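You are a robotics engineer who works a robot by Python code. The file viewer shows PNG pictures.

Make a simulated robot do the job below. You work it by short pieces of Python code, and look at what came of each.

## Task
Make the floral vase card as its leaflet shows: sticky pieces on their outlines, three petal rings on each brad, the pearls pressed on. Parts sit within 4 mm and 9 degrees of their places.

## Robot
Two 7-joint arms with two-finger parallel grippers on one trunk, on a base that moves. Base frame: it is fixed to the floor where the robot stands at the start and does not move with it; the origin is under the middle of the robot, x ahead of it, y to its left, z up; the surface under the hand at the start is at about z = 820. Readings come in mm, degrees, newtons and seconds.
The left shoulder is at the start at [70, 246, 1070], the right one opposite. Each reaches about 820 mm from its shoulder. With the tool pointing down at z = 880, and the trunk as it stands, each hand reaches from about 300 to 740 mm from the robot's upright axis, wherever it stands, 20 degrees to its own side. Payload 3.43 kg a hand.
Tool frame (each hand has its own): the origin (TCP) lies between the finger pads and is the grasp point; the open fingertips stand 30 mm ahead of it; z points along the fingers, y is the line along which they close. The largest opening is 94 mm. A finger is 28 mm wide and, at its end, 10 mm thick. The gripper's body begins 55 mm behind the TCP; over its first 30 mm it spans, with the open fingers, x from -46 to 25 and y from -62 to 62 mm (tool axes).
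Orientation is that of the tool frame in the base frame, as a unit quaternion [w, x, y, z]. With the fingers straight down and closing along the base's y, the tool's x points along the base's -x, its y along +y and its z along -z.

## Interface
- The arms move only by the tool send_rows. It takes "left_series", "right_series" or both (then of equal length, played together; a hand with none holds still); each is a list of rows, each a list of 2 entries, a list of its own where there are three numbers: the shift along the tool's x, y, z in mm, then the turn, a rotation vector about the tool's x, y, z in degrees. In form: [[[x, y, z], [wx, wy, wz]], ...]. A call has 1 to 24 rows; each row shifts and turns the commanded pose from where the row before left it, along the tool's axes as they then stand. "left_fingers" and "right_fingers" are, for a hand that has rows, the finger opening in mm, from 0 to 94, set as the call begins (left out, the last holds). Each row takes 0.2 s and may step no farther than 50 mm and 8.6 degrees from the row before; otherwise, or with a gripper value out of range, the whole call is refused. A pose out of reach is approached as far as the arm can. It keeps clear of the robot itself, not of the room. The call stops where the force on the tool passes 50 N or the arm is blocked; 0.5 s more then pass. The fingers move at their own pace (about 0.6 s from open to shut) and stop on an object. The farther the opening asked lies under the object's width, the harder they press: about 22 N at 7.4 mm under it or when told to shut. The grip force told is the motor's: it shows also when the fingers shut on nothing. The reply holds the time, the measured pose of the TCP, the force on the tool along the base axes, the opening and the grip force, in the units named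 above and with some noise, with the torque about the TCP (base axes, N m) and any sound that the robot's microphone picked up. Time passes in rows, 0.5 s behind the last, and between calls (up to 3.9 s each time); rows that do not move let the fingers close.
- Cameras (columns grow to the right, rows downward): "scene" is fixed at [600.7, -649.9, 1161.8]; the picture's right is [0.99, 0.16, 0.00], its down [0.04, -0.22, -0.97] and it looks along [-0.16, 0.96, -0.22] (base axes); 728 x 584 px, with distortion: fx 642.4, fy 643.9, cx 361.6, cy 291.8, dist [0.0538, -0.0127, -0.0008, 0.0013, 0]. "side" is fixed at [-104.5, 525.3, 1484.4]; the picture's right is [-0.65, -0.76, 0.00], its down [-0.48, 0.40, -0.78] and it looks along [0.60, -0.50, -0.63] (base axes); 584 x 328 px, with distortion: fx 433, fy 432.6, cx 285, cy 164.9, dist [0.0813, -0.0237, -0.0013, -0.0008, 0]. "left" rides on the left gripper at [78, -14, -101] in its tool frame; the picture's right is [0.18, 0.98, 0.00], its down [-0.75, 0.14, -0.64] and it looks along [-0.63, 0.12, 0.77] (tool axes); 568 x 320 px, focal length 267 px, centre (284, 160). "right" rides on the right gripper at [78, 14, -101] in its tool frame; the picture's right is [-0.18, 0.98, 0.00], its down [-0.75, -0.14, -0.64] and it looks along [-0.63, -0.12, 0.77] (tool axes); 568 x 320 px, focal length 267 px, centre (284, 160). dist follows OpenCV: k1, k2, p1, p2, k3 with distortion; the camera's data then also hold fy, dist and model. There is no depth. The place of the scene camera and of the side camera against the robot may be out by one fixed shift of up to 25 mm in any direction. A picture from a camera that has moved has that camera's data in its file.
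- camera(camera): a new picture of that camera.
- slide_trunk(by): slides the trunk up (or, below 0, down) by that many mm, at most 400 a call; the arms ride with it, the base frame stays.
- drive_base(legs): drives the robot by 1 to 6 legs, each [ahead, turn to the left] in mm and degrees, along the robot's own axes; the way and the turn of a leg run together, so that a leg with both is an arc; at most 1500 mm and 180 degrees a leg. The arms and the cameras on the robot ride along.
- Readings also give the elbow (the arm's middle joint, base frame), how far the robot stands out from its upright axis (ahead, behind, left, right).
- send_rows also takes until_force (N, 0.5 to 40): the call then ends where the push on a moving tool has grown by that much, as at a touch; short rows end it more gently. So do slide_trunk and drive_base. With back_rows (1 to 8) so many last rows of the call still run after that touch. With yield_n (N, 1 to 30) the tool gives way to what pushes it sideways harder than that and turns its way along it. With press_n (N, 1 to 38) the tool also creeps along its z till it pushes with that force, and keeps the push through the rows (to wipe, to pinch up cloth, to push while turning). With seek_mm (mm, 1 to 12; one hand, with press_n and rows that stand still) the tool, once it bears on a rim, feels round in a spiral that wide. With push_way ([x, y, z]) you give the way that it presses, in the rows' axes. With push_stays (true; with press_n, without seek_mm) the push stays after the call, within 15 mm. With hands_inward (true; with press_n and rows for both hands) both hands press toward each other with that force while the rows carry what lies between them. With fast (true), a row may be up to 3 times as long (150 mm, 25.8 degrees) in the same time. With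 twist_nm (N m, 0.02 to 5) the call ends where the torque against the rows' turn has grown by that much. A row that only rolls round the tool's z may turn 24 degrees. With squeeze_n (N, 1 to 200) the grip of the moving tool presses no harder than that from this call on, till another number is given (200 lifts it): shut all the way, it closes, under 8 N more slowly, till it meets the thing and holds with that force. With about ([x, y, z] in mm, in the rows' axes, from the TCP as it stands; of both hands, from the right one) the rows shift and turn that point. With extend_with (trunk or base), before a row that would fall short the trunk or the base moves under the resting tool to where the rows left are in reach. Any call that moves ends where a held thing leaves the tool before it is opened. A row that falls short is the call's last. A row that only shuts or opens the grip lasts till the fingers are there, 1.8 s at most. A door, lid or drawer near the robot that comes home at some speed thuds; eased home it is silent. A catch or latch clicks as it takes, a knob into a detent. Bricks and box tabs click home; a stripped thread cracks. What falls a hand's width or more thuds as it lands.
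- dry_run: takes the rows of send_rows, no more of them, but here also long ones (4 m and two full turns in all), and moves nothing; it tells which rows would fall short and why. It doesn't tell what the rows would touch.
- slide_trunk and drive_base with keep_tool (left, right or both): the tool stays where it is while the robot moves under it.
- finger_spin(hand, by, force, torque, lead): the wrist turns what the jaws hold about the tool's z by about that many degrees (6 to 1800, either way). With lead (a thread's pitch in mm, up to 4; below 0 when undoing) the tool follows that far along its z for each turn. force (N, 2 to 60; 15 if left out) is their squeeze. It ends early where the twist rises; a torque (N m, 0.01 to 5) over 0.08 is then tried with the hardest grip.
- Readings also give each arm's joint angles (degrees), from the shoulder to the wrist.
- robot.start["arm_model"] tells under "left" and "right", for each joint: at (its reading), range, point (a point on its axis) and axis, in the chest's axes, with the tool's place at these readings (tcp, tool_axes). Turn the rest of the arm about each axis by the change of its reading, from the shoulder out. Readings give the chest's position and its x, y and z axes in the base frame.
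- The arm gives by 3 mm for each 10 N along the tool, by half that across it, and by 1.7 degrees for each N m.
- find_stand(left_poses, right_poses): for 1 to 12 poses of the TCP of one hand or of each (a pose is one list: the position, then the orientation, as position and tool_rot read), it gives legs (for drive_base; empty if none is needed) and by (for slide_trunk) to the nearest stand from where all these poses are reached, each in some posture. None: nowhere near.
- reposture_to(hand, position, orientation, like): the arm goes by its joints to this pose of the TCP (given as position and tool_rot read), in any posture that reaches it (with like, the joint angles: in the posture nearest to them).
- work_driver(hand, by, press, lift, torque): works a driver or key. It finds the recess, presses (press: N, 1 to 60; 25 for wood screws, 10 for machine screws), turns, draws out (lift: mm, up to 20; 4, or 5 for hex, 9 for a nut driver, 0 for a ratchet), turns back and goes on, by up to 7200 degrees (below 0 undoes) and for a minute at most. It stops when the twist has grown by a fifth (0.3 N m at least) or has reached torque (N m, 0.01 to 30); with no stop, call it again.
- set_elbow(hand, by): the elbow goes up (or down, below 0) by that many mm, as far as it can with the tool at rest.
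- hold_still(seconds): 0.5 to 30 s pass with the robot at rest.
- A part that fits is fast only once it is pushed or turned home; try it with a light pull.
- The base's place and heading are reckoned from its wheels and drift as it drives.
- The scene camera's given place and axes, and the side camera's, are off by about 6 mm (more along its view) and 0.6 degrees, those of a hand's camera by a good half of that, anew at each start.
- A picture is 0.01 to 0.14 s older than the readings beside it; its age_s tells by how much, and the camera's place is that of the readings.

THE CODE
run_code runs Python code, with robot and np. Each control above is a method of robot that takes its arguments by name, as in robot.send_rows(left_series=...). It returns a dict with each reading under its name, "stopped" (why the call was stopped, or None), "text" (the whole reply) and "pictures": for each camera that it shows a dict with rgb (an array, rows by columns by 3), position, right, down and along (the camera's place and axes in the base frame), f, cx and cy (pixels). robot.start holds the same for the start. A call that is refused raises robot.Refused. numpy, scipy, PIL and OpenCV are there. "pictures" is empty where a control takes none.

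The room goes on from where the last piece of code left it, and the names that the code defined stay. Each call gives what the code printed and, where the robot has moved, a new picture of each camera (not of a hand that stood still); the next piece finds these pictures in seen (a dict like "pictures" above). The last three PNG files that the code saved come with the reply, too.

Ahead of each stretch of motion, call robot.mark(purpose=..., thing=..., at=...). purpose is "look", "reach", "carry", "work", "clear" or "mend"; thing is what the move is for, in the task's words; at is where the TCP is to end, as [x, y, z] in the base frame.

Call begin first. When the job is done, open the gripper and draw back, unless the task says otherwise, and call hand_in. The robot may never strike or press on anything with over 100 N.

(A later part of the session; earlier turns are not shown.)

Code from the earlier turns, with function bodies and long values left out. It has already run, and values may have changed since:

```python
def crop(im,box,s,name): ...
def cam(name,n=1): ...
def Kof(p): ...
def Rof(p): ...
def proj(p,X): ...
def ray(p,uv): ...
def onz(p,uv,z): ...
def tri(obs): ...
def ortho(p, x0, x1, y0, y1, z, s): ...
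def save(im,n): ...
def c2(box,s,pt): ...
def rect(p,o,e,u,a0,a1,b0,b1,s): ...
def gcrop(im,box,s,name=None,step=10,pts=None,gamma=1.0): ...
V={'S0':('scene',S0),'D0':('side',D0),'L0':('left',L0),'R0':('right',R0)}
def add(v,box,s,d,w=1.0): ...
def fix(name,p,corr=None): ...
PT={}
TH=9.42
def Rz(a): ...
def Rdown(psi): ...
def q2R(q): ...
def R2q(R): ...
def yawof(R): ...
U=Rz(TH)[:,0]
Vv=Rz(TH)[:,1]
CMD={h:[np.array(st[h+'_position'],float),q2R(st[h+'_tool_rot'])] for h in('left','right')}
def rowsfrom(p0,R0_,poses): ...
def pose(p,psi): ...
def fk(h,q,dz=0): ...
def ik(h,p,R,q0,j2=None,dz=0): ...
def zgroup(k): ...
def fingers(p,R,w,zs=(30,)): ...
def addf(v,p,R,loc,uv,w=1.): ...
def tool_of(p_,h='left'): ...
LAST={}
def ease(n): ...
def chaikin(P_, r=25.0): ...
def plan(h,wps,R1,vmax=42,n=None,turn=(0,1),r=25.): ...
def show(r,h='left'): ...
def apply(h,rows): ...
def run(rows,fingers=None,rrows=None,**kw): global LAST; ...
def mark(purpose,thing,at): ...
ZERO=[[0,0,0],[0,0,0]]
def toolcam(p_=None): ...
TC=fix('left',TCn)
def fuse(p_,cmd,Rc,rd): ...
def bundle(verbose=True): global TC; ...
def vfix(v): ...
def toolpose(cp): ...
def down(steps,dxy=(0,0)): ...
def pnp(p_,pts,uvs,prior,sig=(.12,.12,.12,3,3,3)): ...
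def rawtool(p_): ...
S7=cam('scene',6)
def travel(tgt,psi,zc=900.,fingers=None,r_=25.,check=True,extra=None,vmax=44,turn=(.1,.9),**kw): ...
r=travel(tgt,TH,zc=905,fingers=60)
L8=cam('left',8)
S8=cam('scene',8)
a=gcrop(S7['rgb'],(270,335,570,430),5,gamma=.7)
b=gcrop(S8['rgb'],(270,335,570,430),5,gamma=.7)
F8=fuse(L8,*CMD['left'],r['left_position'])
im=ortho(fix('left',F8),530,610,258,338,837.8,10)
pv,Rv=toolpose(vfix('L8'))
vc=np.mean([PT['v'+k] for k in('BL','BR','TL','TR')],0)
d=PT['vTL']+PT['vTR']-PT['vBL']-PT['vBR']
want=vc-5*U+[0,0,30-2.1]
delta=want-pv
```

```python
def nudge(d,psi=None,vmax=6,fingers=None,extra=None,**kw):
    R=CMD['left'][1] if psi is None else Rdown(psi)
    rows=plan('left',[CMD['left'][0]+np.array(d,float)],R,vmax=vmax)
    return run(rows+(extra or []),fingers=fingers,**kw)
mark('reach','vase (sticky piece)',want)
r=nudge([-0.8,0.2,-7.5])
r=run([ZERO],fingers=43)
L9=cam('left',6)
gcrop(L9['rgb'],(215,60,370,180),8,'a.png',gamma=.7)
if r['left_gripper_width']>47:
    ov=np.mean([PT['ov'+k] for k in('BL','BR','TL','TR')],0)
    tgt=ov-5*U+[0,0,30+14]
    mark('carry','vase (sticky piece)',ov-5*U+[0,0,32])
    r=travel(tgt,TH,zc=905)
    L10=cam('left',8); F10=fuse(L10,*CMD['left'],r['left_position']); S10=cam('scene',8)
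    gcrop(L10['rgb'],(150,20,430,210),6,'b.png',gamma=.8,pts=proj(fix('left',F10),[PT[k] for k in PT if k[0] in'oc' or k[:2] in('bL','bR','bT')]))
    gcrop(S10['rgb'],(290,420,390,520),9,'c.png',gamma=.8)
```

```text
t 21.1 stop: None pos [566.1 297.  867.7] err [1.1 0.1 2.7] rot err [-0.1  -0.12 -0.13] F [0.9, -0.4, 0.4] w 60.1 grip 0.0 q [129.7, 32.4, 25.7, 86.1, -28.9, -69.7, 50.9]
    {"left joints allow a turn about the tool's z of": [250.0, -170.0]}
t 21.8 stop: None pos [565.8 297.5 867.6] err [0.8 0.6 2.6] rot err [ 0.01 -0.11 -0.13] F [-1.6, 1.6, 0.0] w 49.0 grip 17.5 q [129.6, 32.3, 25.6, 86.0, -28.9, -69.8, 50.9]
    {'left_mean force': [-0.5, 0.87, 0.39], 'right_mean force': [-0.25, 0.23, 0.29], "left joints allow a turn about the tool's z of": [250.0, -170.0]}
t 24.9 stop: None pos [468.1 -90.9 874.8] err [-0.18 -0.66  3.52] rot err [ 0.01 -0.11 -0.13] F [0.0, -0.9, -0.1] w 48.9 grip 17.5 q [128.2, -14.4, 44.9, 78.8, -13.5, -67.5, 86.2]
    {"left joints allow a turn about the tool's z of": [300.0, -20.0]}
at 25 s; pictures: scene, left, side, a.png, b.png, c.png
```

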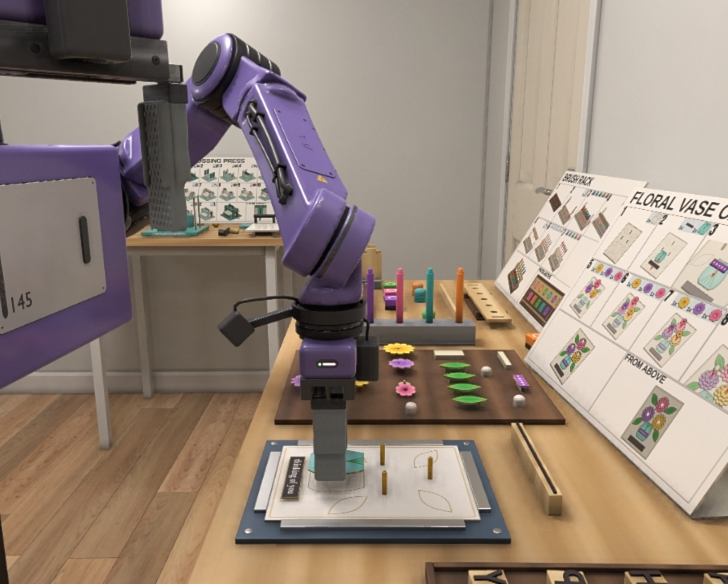

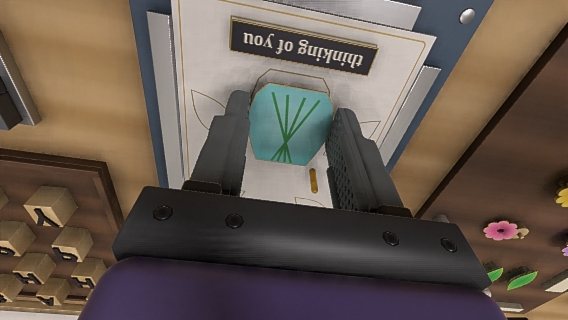

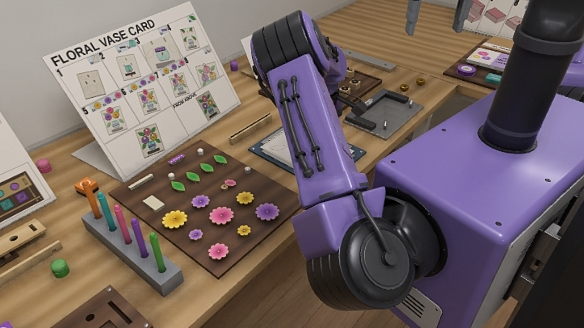

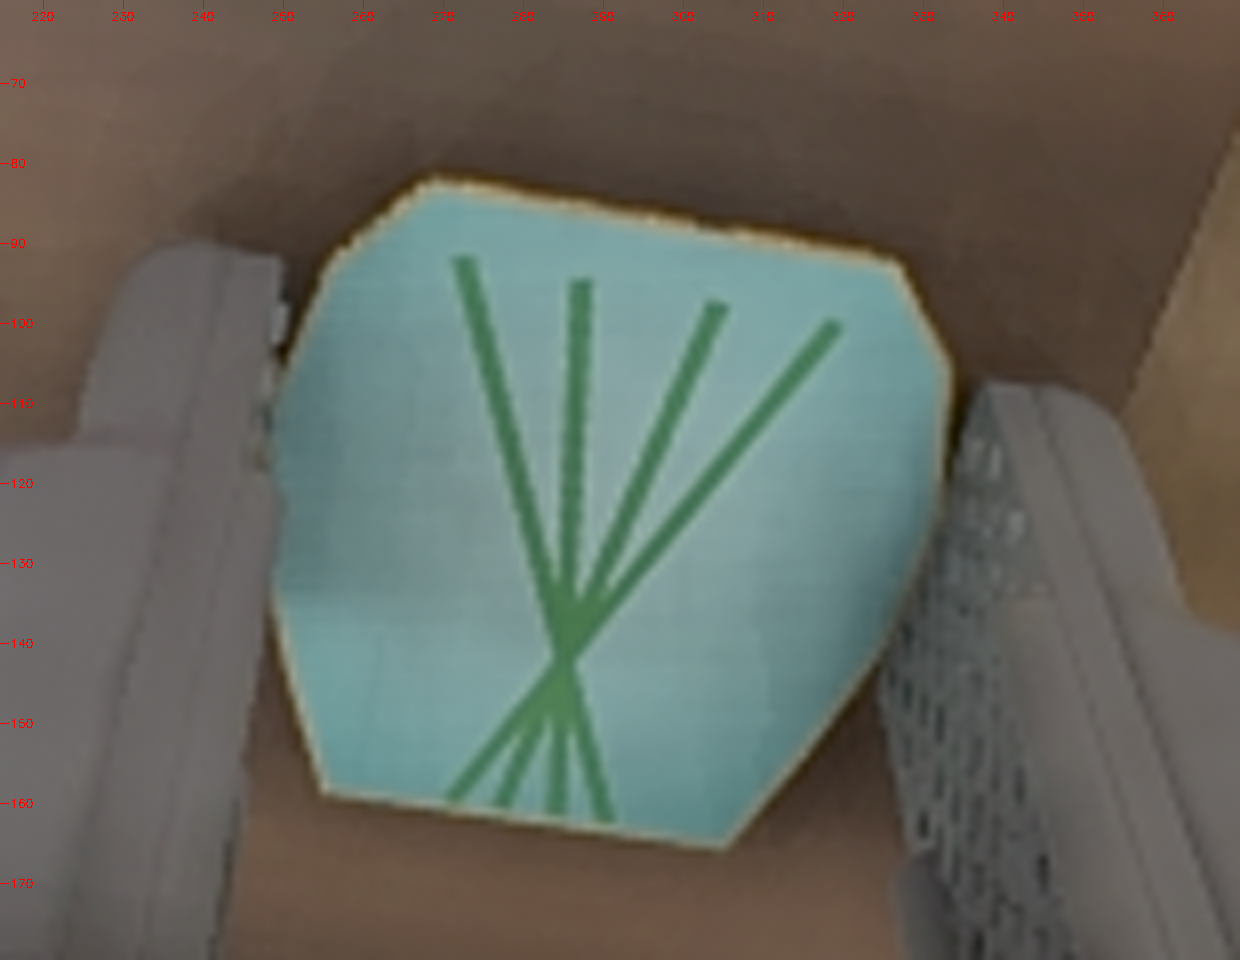

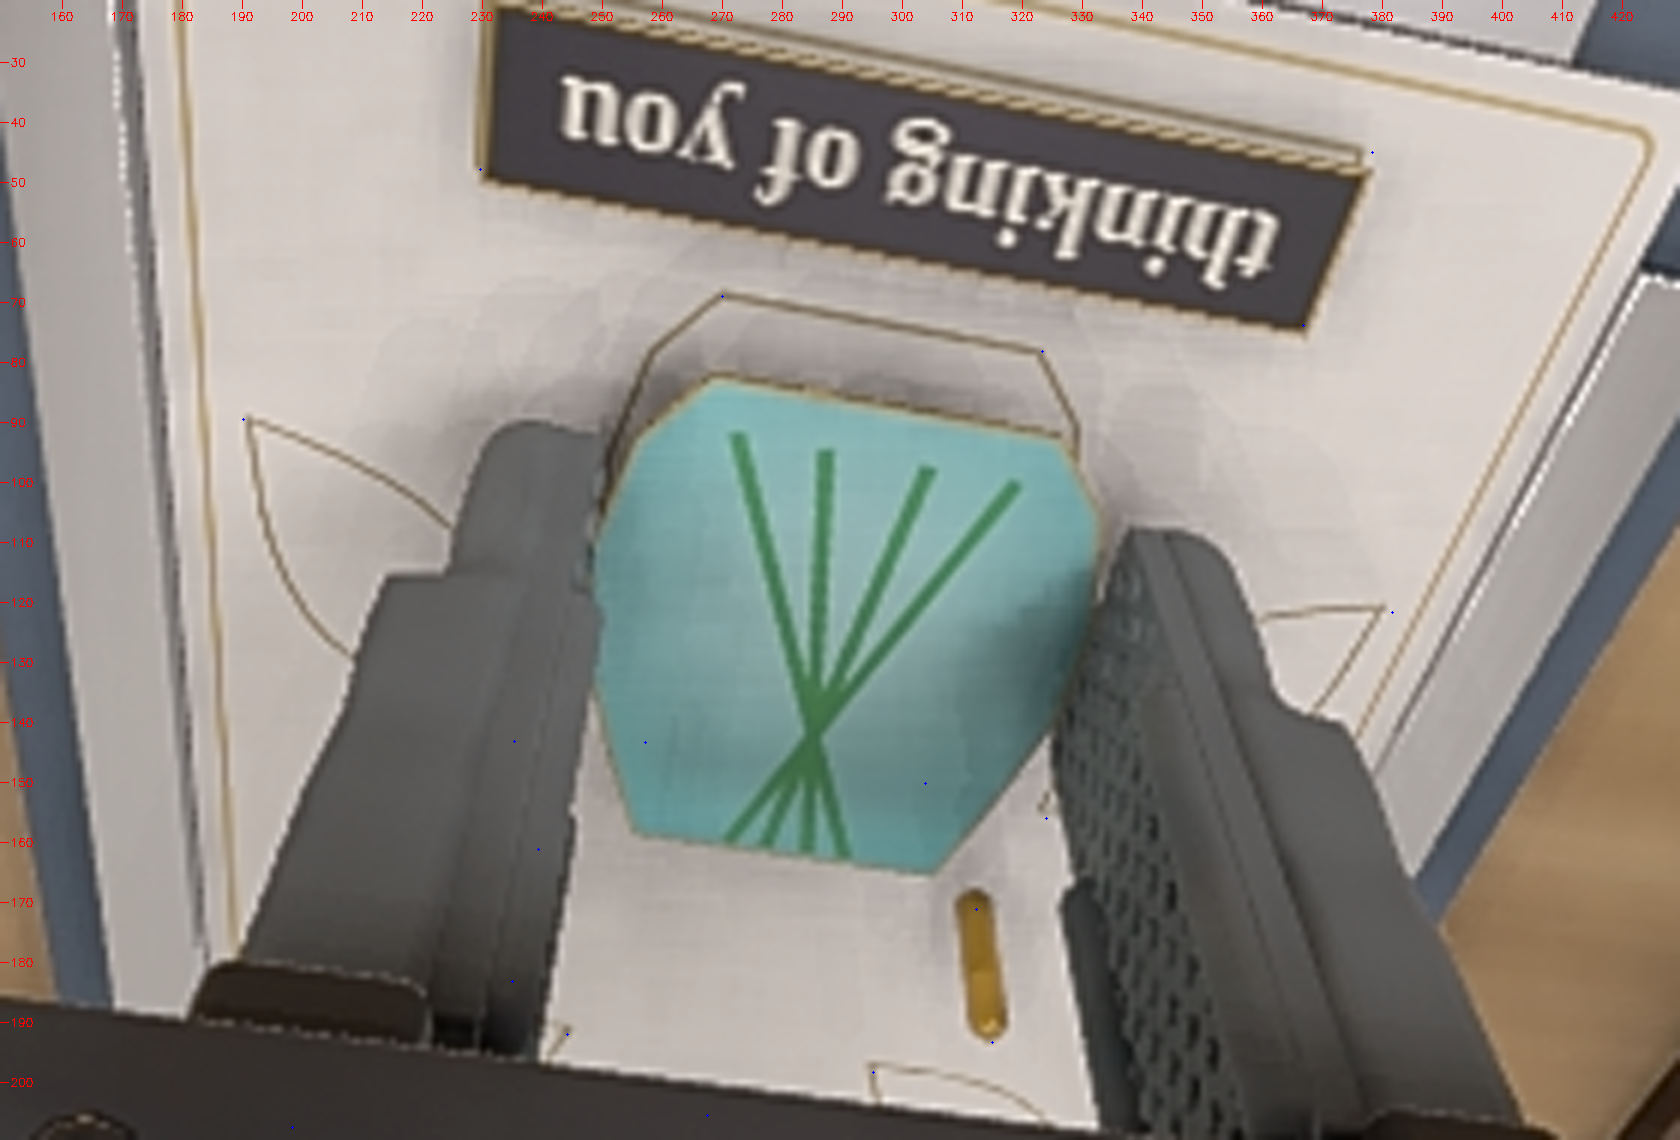

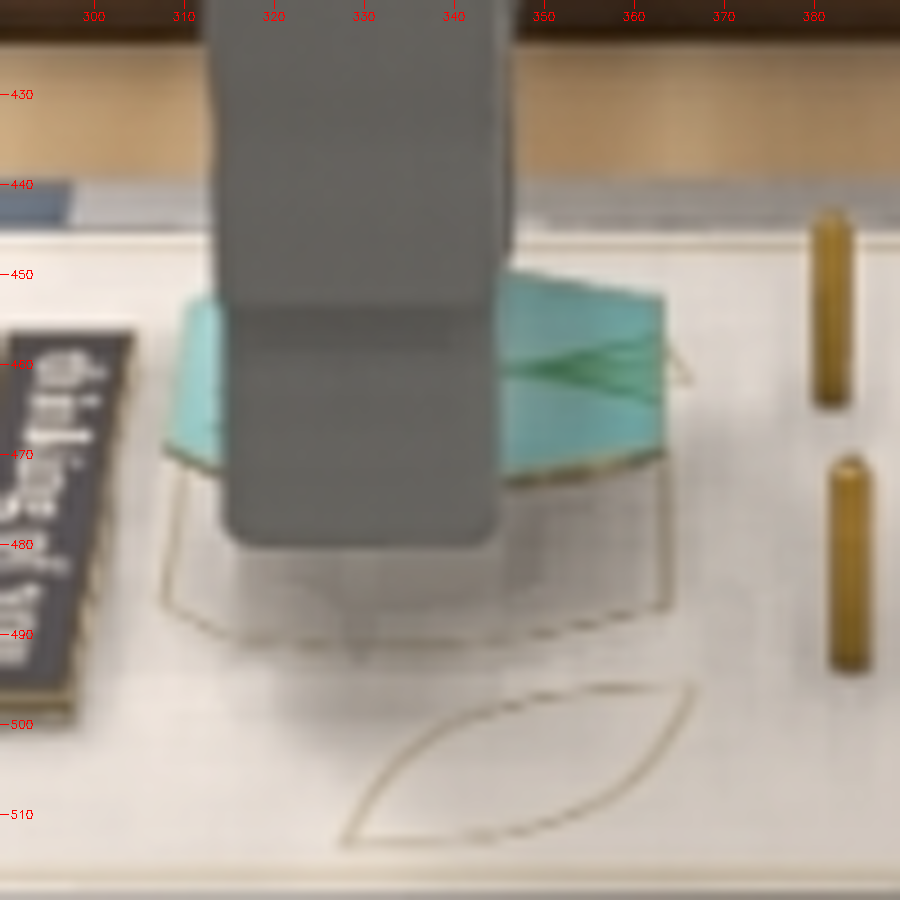

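```python
uv9=[c2((215,60),8,q) for q in[(428,176),(901,261),(322,796),(729,852)]]
c9,e9=pnp(L9,['vBR','vBL','vTR','vTL'],uv9,fuse(L9,[565.5,297,866.5],Rdown(TH),[566,297.2,867.6])); print(toolpose(c9)[0],e9,rawtool(L9))
b_=(150,20)
c10,e10=pnp(L10,['ovBR','ovBL','oBRo','oBLo','obBL','oTLi'],[c2(b_,6,q) for q in[(724,294),(1039,352),(248,419),(1385,606),(1364,150),(870,1066)]],F10); print(toolpose(c10)[0],e10,rawtool(L10))
uv10=[c2(b_,6,q) for q in[(712,373),(1067,438),(632,833),(939,876)]]
print(np.array(uv10)-uv9)
for z in(28,29): print(onz(TC,uv10,z).ravel(),onz(TC,uv10,z).mean(0))
print(LAST['chest position'],LAST['trunk travel left (down, up)'])
```

```text
[564.58 296.88 866.77] 0.41734391773439944 [564.38 295.55 865.9 ]
[467.5  -90.55 875.23] 0.42381034589217853 [467.47 -90.12 875.75]
[[ 0.19  0.19]
 [ 0.23  0.4 ]
 [ 0.1  -0.65]
 [ 0.4  -0.48]]
[ 21.99 -16.15  28.    21.82  16.06  28.   -31.17 -16.9   28.   -31.1   17.2   28.  ] [-4.61  0.05 28.  ]
[ 21.55 -16.12  29.    21.37  16.32  29.   -32.01 -16.88  29.   -31.94  17.47  29.  ] [-5.26  0.2  29.  ]
[-0.0, -0.4, 1069.8] [-650.0, 190.0]
at 25 s; pictures: none, as the robot has not moved
```

```python
CMD['left'][0]=np.array([467.8,-90.4,875.2])
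mark('carry','vase (sticky piece)',[468.3,-90.2,860.5])
r=run(down([0],(0.5,0.1))+[ZERO]*9,press_n=12)
L11=cam('left',6); print(rawtool(L11))
gcrop(L11['rgb'],(150,20,430,210),6,'b.png',gamma=.8)
```

```text
t 27.4 stop: None pos [468.3 -89.6 858.7] err [  0.    0.7 -16.5] rot err [-0.09 -0.35 -0.13] F [-0.7, 1.3, 12.8] w 48.9 grip 17.4 q [126.4, -15.5, 43.5, 78.1, -14.3, -65.5, 85.4]
    {'left_mean force': [-0.22, -0.36, 7.54], 'right_mean force': [0.04, 0.11, 0.21], "left joints allow a turn about the tool's z of": [300.0, -10.0]}
[468.5  -90.55 859.38]
at 27 s; pictures: scene, left, side, b.png
```

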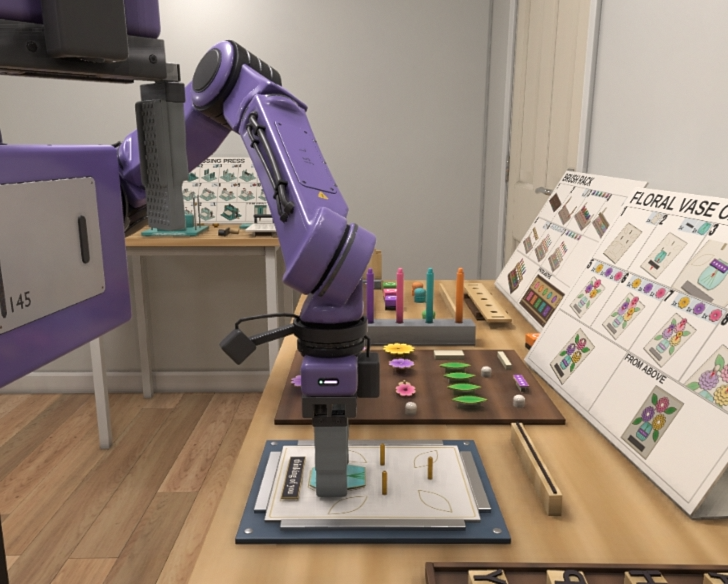

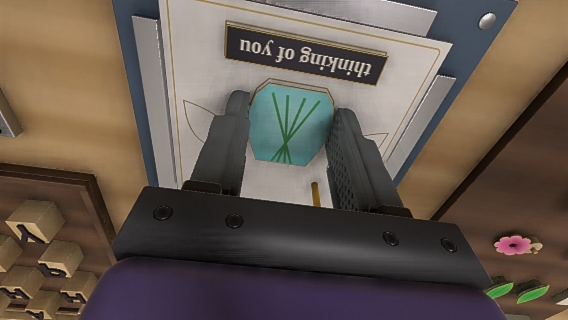

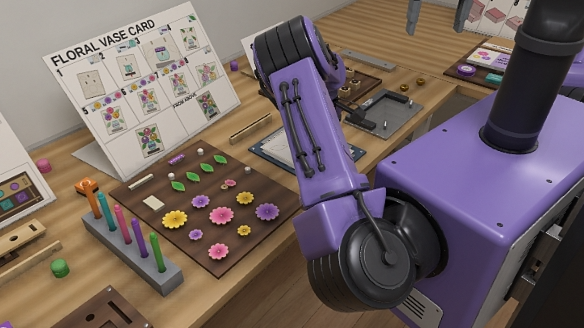

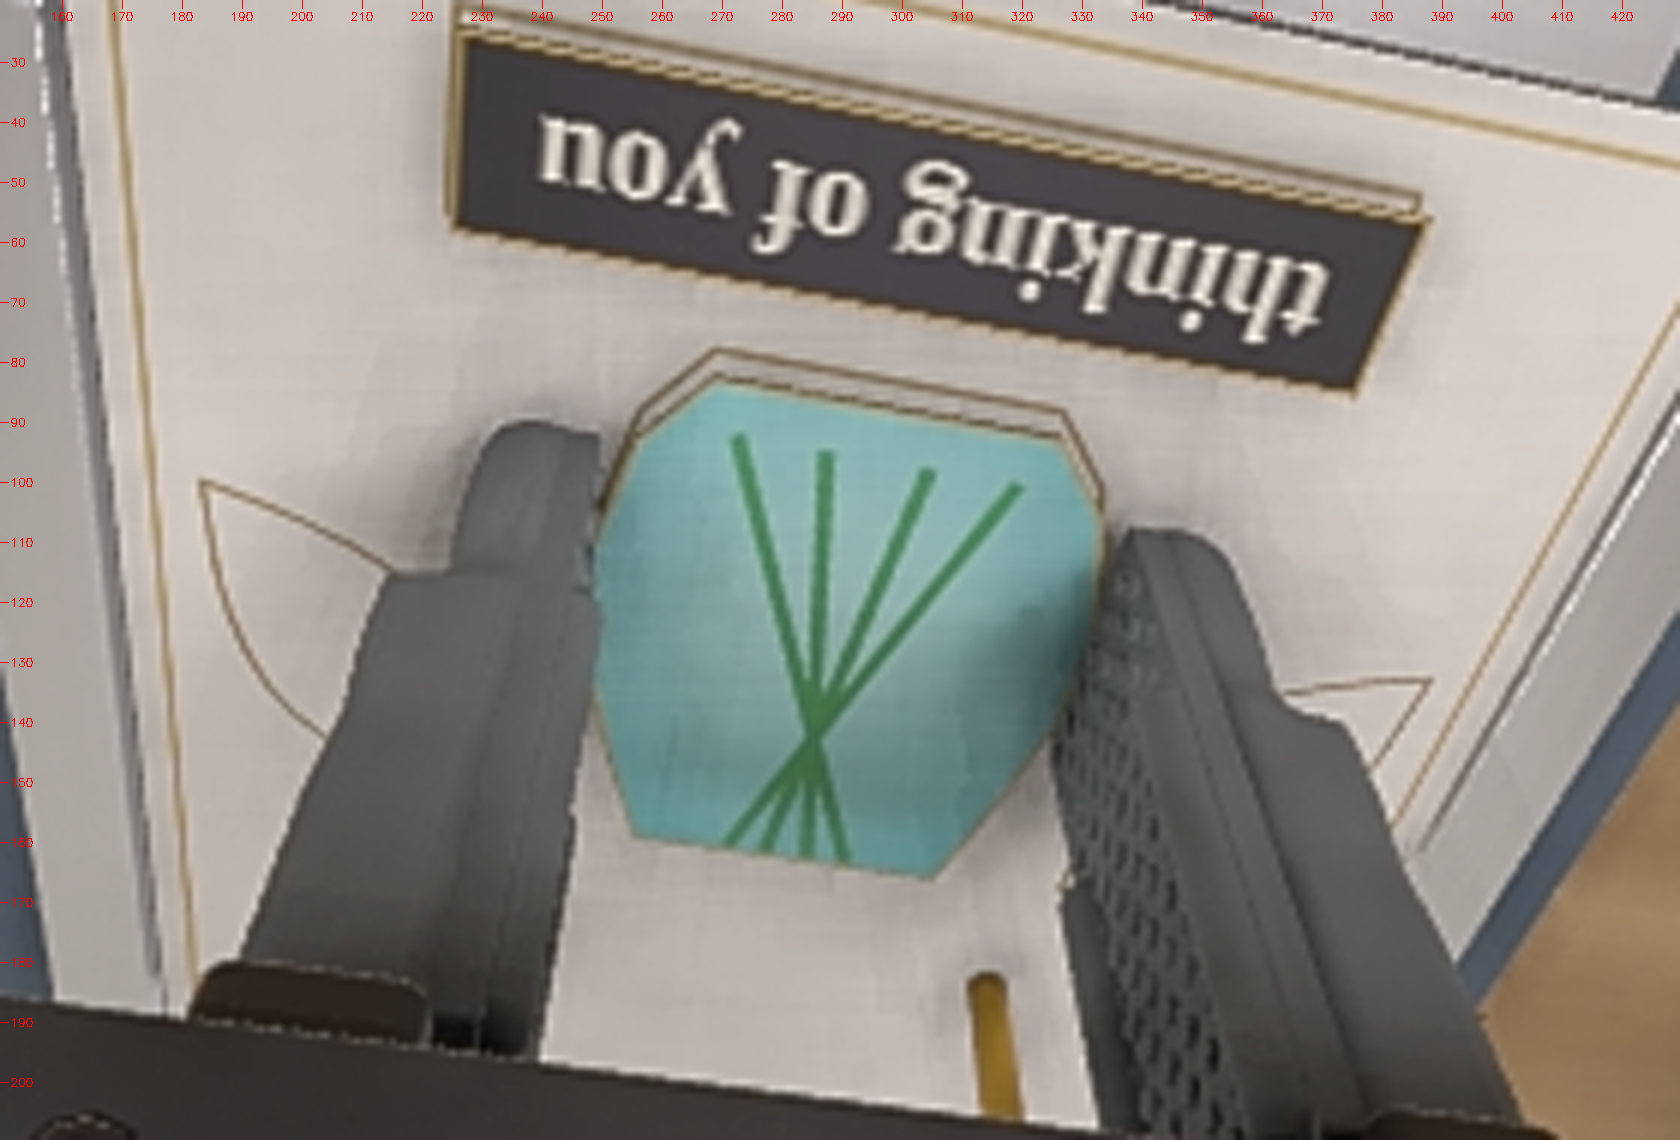

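```python
mark('work','vase (sticky piece)',[468.3,-90.2,860.5])
r=run(down([-2,-2])+[ZERO]*2)
if r['left_mean force'][2]>-1.5:
    r=run(down([-.7]*8),until_force=2.5+max(0,r['left_mean force'][2]))
L12=cam('left',6); print(rawtool(L12))
gcrop(L12['rgb'],(150,20,430,210),6,'b.png',gamma=.8)
```

```text
t 28.2 stop: None pos [468.4 -89.5 858.8] err [  0.1   0.8 -20.4] rot err [-0.1  -0.24 -0.13] F [-0.4, -1.6, 4.4] w 48.9 grip 17.8 q [126.7, -15.4, 43.5, 78.4, -14.2, -65.4, 85.4]
    {'left_mean force': [0.1, -0.72, 5.27], 'right_mean force': [0.24, 0.0, 0.38], "left joints allow a turn about the tool's z of": [300.0, -20.0]}
t 30.2 stop: None pos [468.9 -89.6 861.7] err [  0.6   0.7 -23.1] rot err [-0.1  -0.12 -0.13] F [0.5, 0.1, -0.4] w 48.9 grip 16.7 q [127.2, -15.3, 43.7, 78.6, -13.8, -65.8, 85.4]
    {"left joints allow a turn about the tool's z of": [300.0, -20.0]}
[468.34 -90.47 862.84]
at 30 s; pictures: scene, left, side, b.png
```

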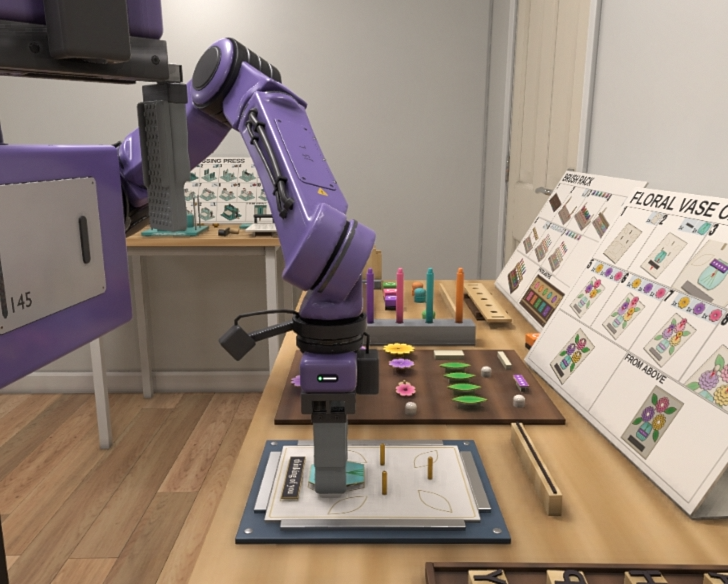

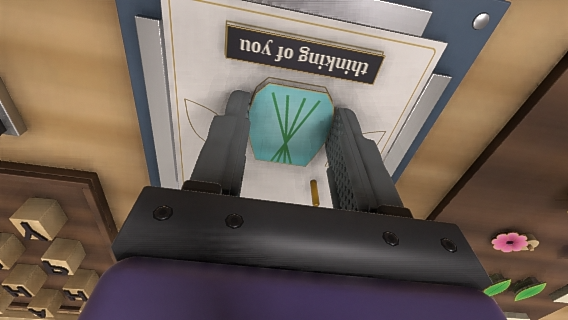

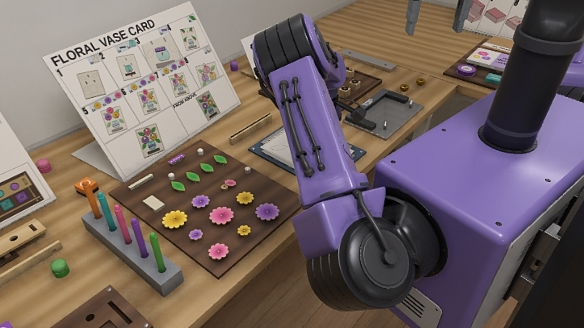

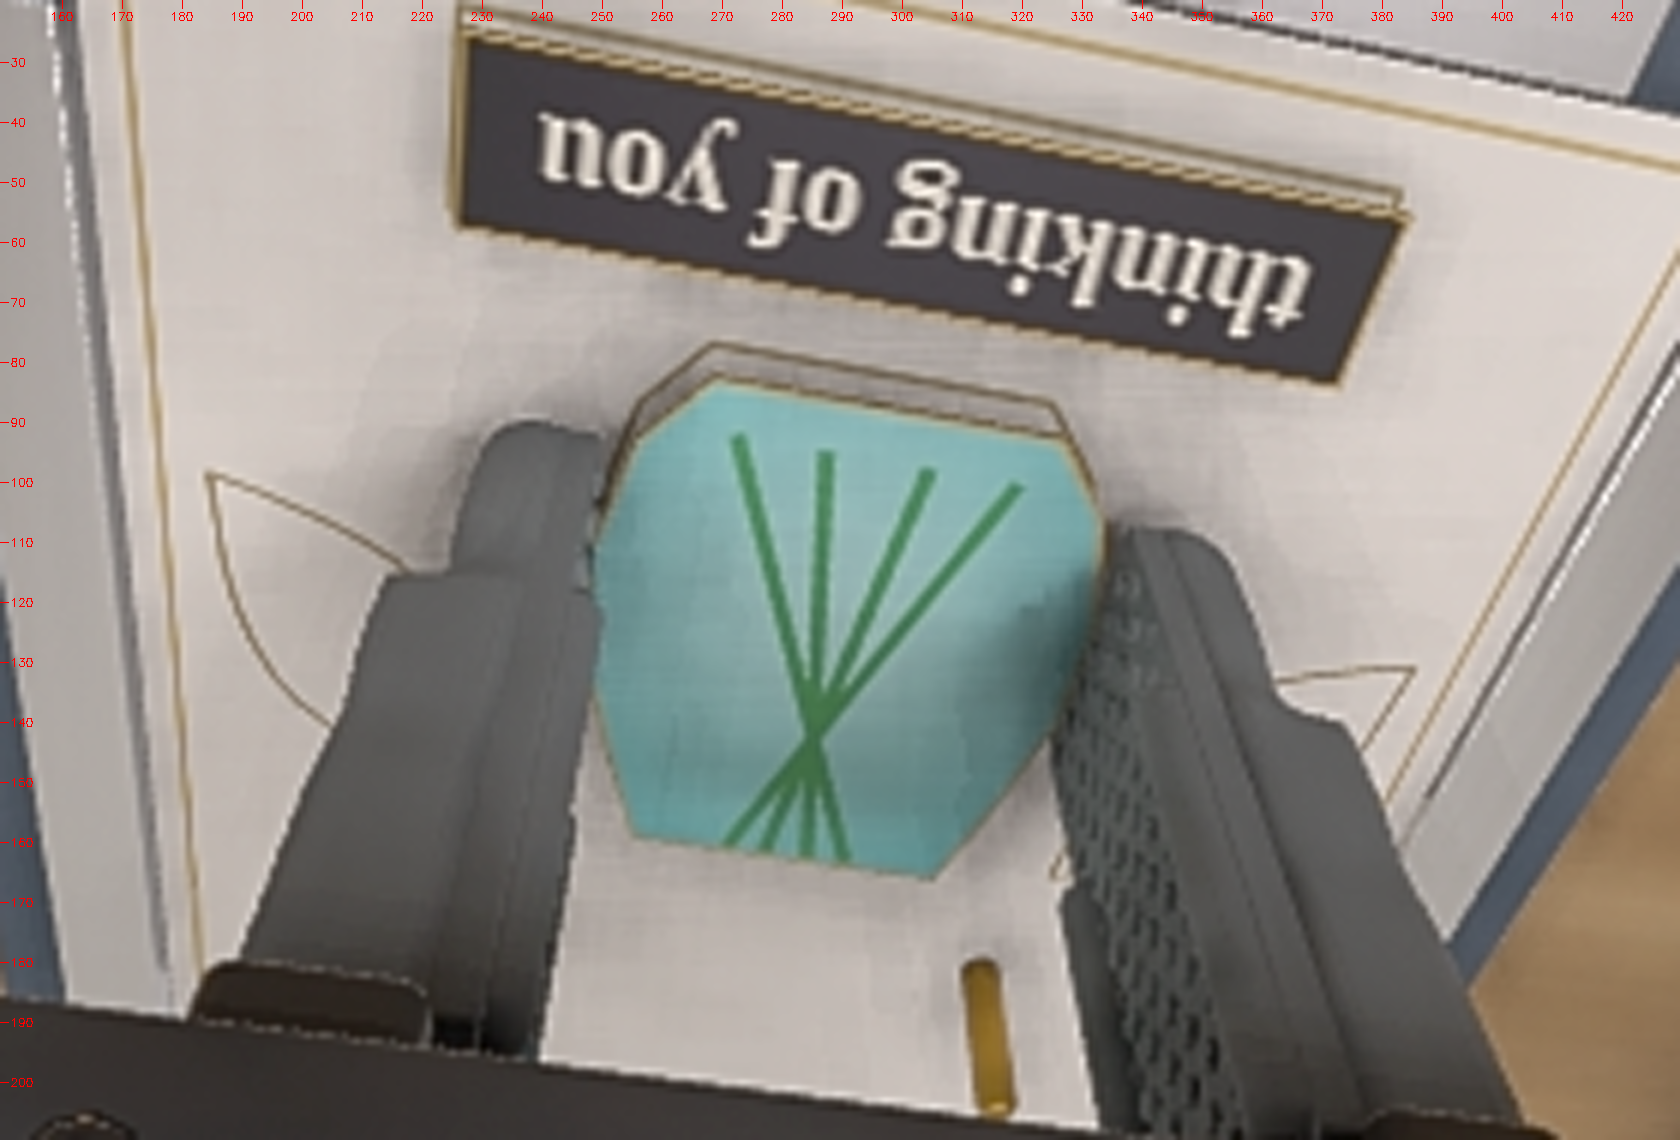

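```python
CMD['left'][0]=np.array([468.4,-90.1,862.3])
mark('carry','vase (sticky piece)',[468.1,-90.1,859.2])
r=run(down([2,1.3],(-0.3,0)))
mark('work','vase (sticky piece)',[472,-89.5,861.5])
r=run([ZERO]+down([-4,-5]),fingers=56)
r=run(down([0],4*U[:2])+[ZERO]*8,fingers=16,press_n=12)
L13=cam('left',6); print(rawtool(L13))
gcrop(L13['rgb'],(150,20,430,210),6,'b.png',gamma=.8)
```

```text
t 31.2 stop: None pos [466.9 -88.8 859. ] err [-1.2  1.3  0. ] rot err [ 0.01 -0.11 -0.24] F [0.2, -0.2, 0.4] w 48.9 grip 17.1 q [127.0, -15.4, 43.5, 78.9, -14.0, -65.2, 85.4]
    {"left joints allow a turn about the tool's z of": [300.0, -10.0]}
t 32.5 stop: None pos [468.1 -89.2 867.5] err [ 0.   0.9 -0.5] rot err [ 0.01 -0.11 -0.24] F [0.0, 0.2, -0.1] w 55.6 grip 0.0 q [127.9, -15.1, 44.0, 78.8, -13.2, -66.3, 85.5]
    {"left joints allow a turn about the tool's z of": [300.0, -20.0]}
t 34.5 stop: None pos [471.8 -88.9 862. ] err [-0.25  0.55 -6.  ] rot err [-0.1  -0.24 -0.13] F [-1.0, 1.3, 12.4] w 15.8 grip 0.1 q [126.8, -15.6, 43.1, 77.6, -13.3, -65.9, 84.7]
    {'left_mean force': [-0.52, 0.92, 7.76], 'right_mean force': [-0.04, -0.17, -0.12], "left joints allow a turn about the tool's z of": [300.0, -10.0]}
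[472.09 -89.6  862.14]
at 35 s; pictures: scene, left, side, b.png
```

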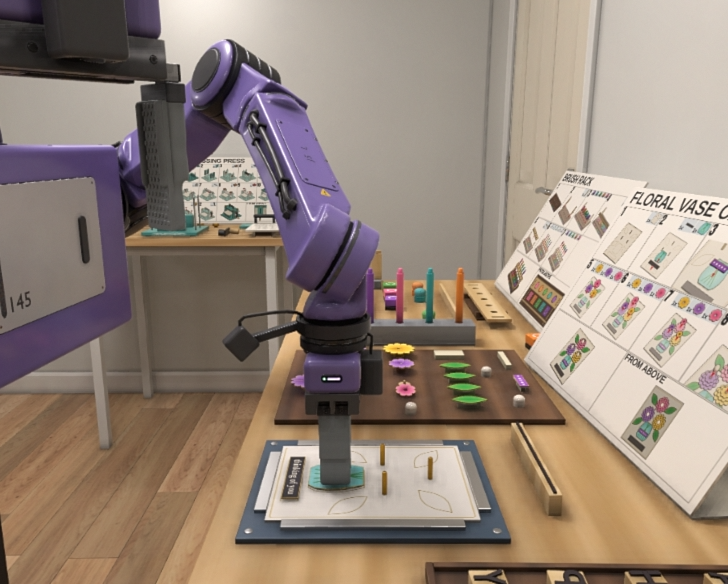

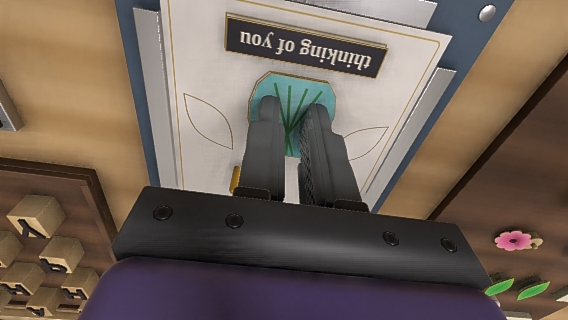

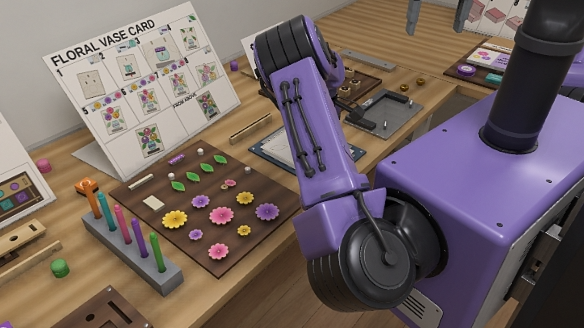

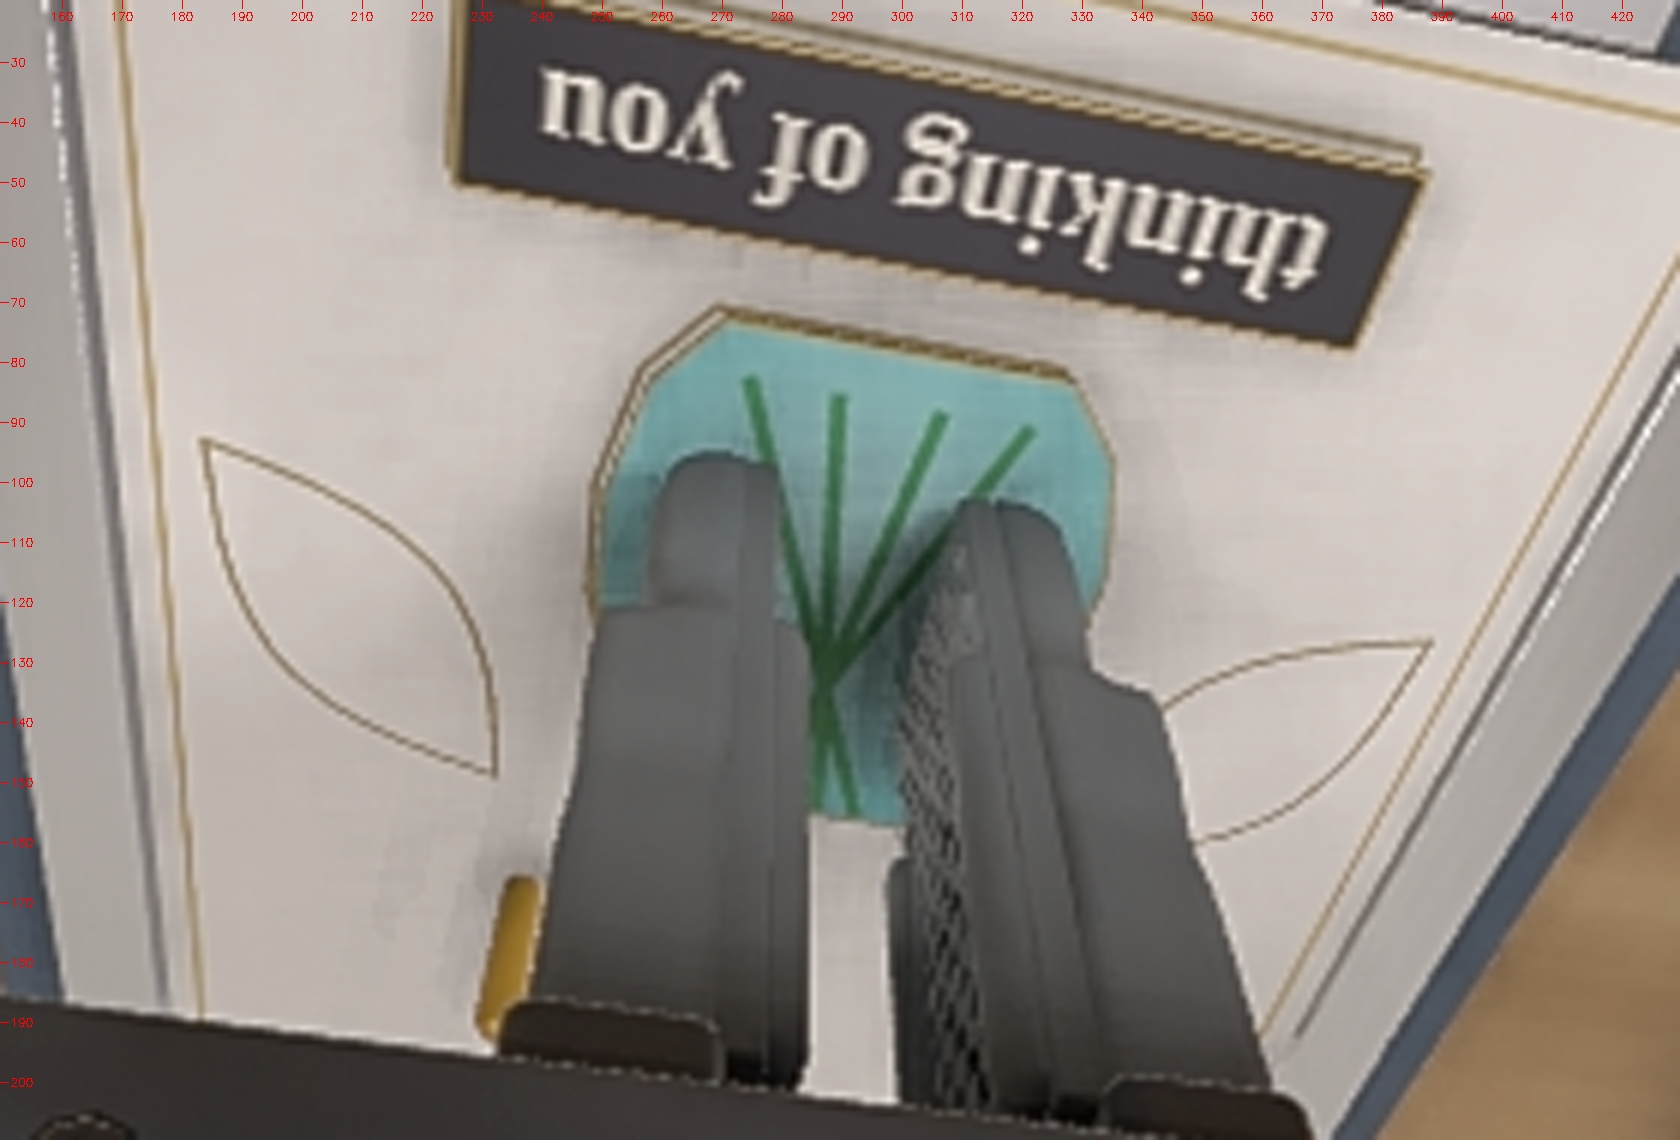

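```python
b_=(150,20)
c13,e13=pnp(L13,['oBRo','oBRi','oBLo','obBL','ovBR'],[c2(b_,6,q) for q in[(201,439),(497,777),(1434,640),(1421,149),(718,305)]],fuse(L13,[472,-89.3,862],Rdown(TH),r['left_position'])); p13,R13=toolpose(c13); print(p13,e13)
vb=onz(c13,[c2(b_,6,q) for q in[(724,317),(1076,377)]],831.3); print(vb,PT['ovBR'],PT['ovBL'])
dv=(vb.mean(0)-p13)@Vv; print('side offset',dv)
CMD['left'][0]=np.array([472,-89.3,855.2])
mark('work','vase (sticky piece)',[468,-89,859.5])
r=run(down([-6,-5]))
r=run(down([0,2,2.5,1.5],(dv*Vv-4*U)[:2]),fingers=56) if False else run(down([0,0],(dv*Vv-4*U)[:2]),fingers=56)
print(rawtool(cam('left')))
```

```text
[471.56 -89.27 861.79] 0.21635632106489314
[[ 448.36 -109.06  831.3 ]
 [ 442.89  -77.9   831.3 ]] [ 449.16 -109.59  827.28] [443.64 -78.31 827.28]
side offset 0.08511222641257551
t 35.4 stop: None pos [472.5 -88.9 867. ] err [0.5 0.4 0.8] rot err [ 0.01 -0.11 -0.13] F [-0.3, 0.5, 0.3] w 15.8 grip 0.1 q [127.7, -15.2, 43.5, 78.3, -12.8, -66.4, 84.8]
    {"left joints allow a turn about the tool's z of": [300.0, -10.0]}
t 36.1 stop: None pos [467.1 -89.6 867.4] err [-0.94  0.27  1.2 ] rot err [ 0.12 -0.1  -0.13] F [-0.1, 0.1, 1.0] w 55.6 grip 0.0 q [128.2, -15.3, 43.6, 79.1, -12.8, -65.9, 85.1]
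    {"left joints allow a turn about the tool's z of": [300.0, -10.0]}
[468.3  -89.67 867.33]
at 36 s; pictures: scene, left, side
```

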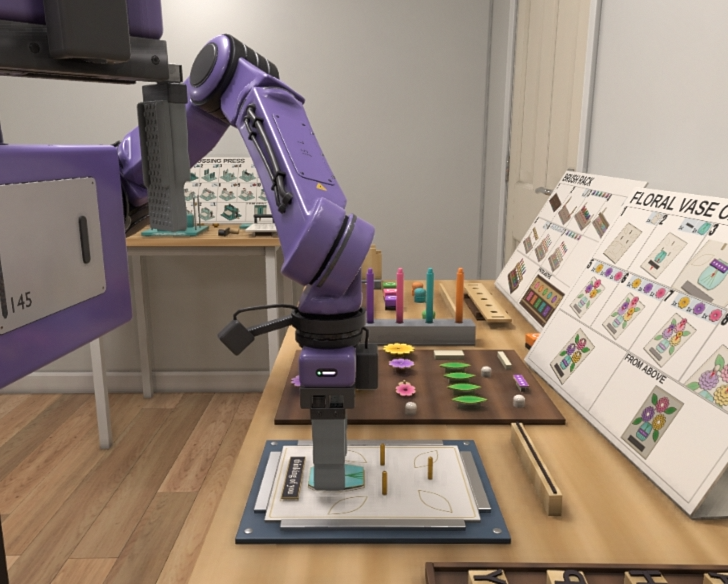

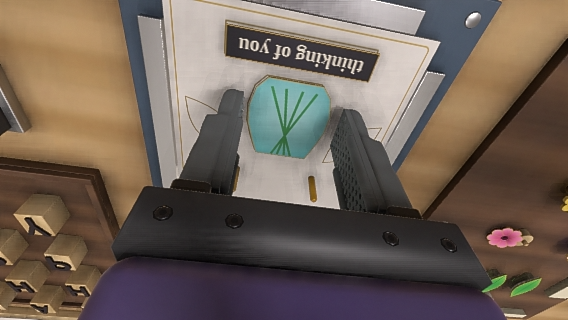

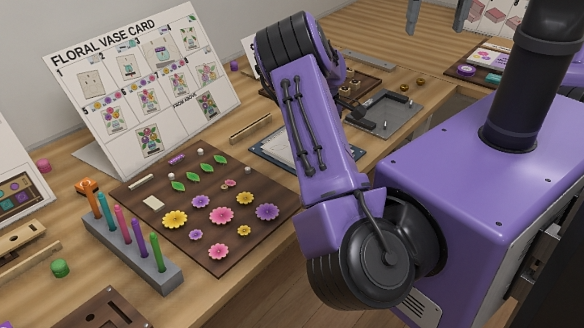

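```python
CMD['left'][0]=np.array([468,-89.6,867.3])
r=run(down([3.5,3,1.3]))
r=run([ZERO],fingers=46)
La=cam('left',6)
r=run(down([-1,-1])+[ZERO]*3)
Lb=cam('left',6); print(rawtool(La),rawtool(Lb))
save(np.hstack([gcrop(La['rgb'],(220,50,360,200),6,gamma=.8),gcrop(Lb['rgb'],(220,50,360,200),6,gamma=.8)]),'a.png')
```

```text
t 37.1 stop: None pos [469.7 -89.4 858.8] err [ 1.7  0.2 -0.7] rot err [ 0.12 -0.1  -0.13] F [-0.4, -0.3, 0.4] w 55.6 grip 0.1 q [125.2, -14.0, 45.4, 78.5, -17.2, -66.7, 87.5]
    {"left joints allow a turn about the tool's z of": [300.0, -30.0]}
t 37.8 stop: None pos [469.9 -89.9 858.9] err [ 1.9 -0.3 -0.6] rot err [ 0.12 -0.1  -0.13] F [0.4, 0.0, -0.1] w 49.2 grip 8.8 q [125.1, -14.0, 45.4, 78.3, -17.2, -66.7, 87.5]
    {'left_mean force': [0.26, -0.23, 0.62], 'right_mean force': [0.07, -0.13, 0.15], "left joints allow a turn about the tool's z of": [300.0, -30.0]}
t 38.9 stop: None pos [468.8 -91.5 859.9] err [ 0.8 -1.9 -1.6] rot err [ 0.01 -0.11 -0.13] F [0.3, 0.3, -1.1] w 49.2 grip 8.7 q [125.3, -14.0, 45.5, 78.3, -17.0, -66.9, 87.5]
    {'left_mean force': [0.24, 0.46, -0.64], 'right_mean force': [0.1, 0.41, 0.02], "left joints allow a turn about the tool's z of": [300.0, -30.0]}
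[470.09 -90.69 859.07] [468.62 -90.7  860.89]
at 39 s; pictures: scene, left, side, a.png
```

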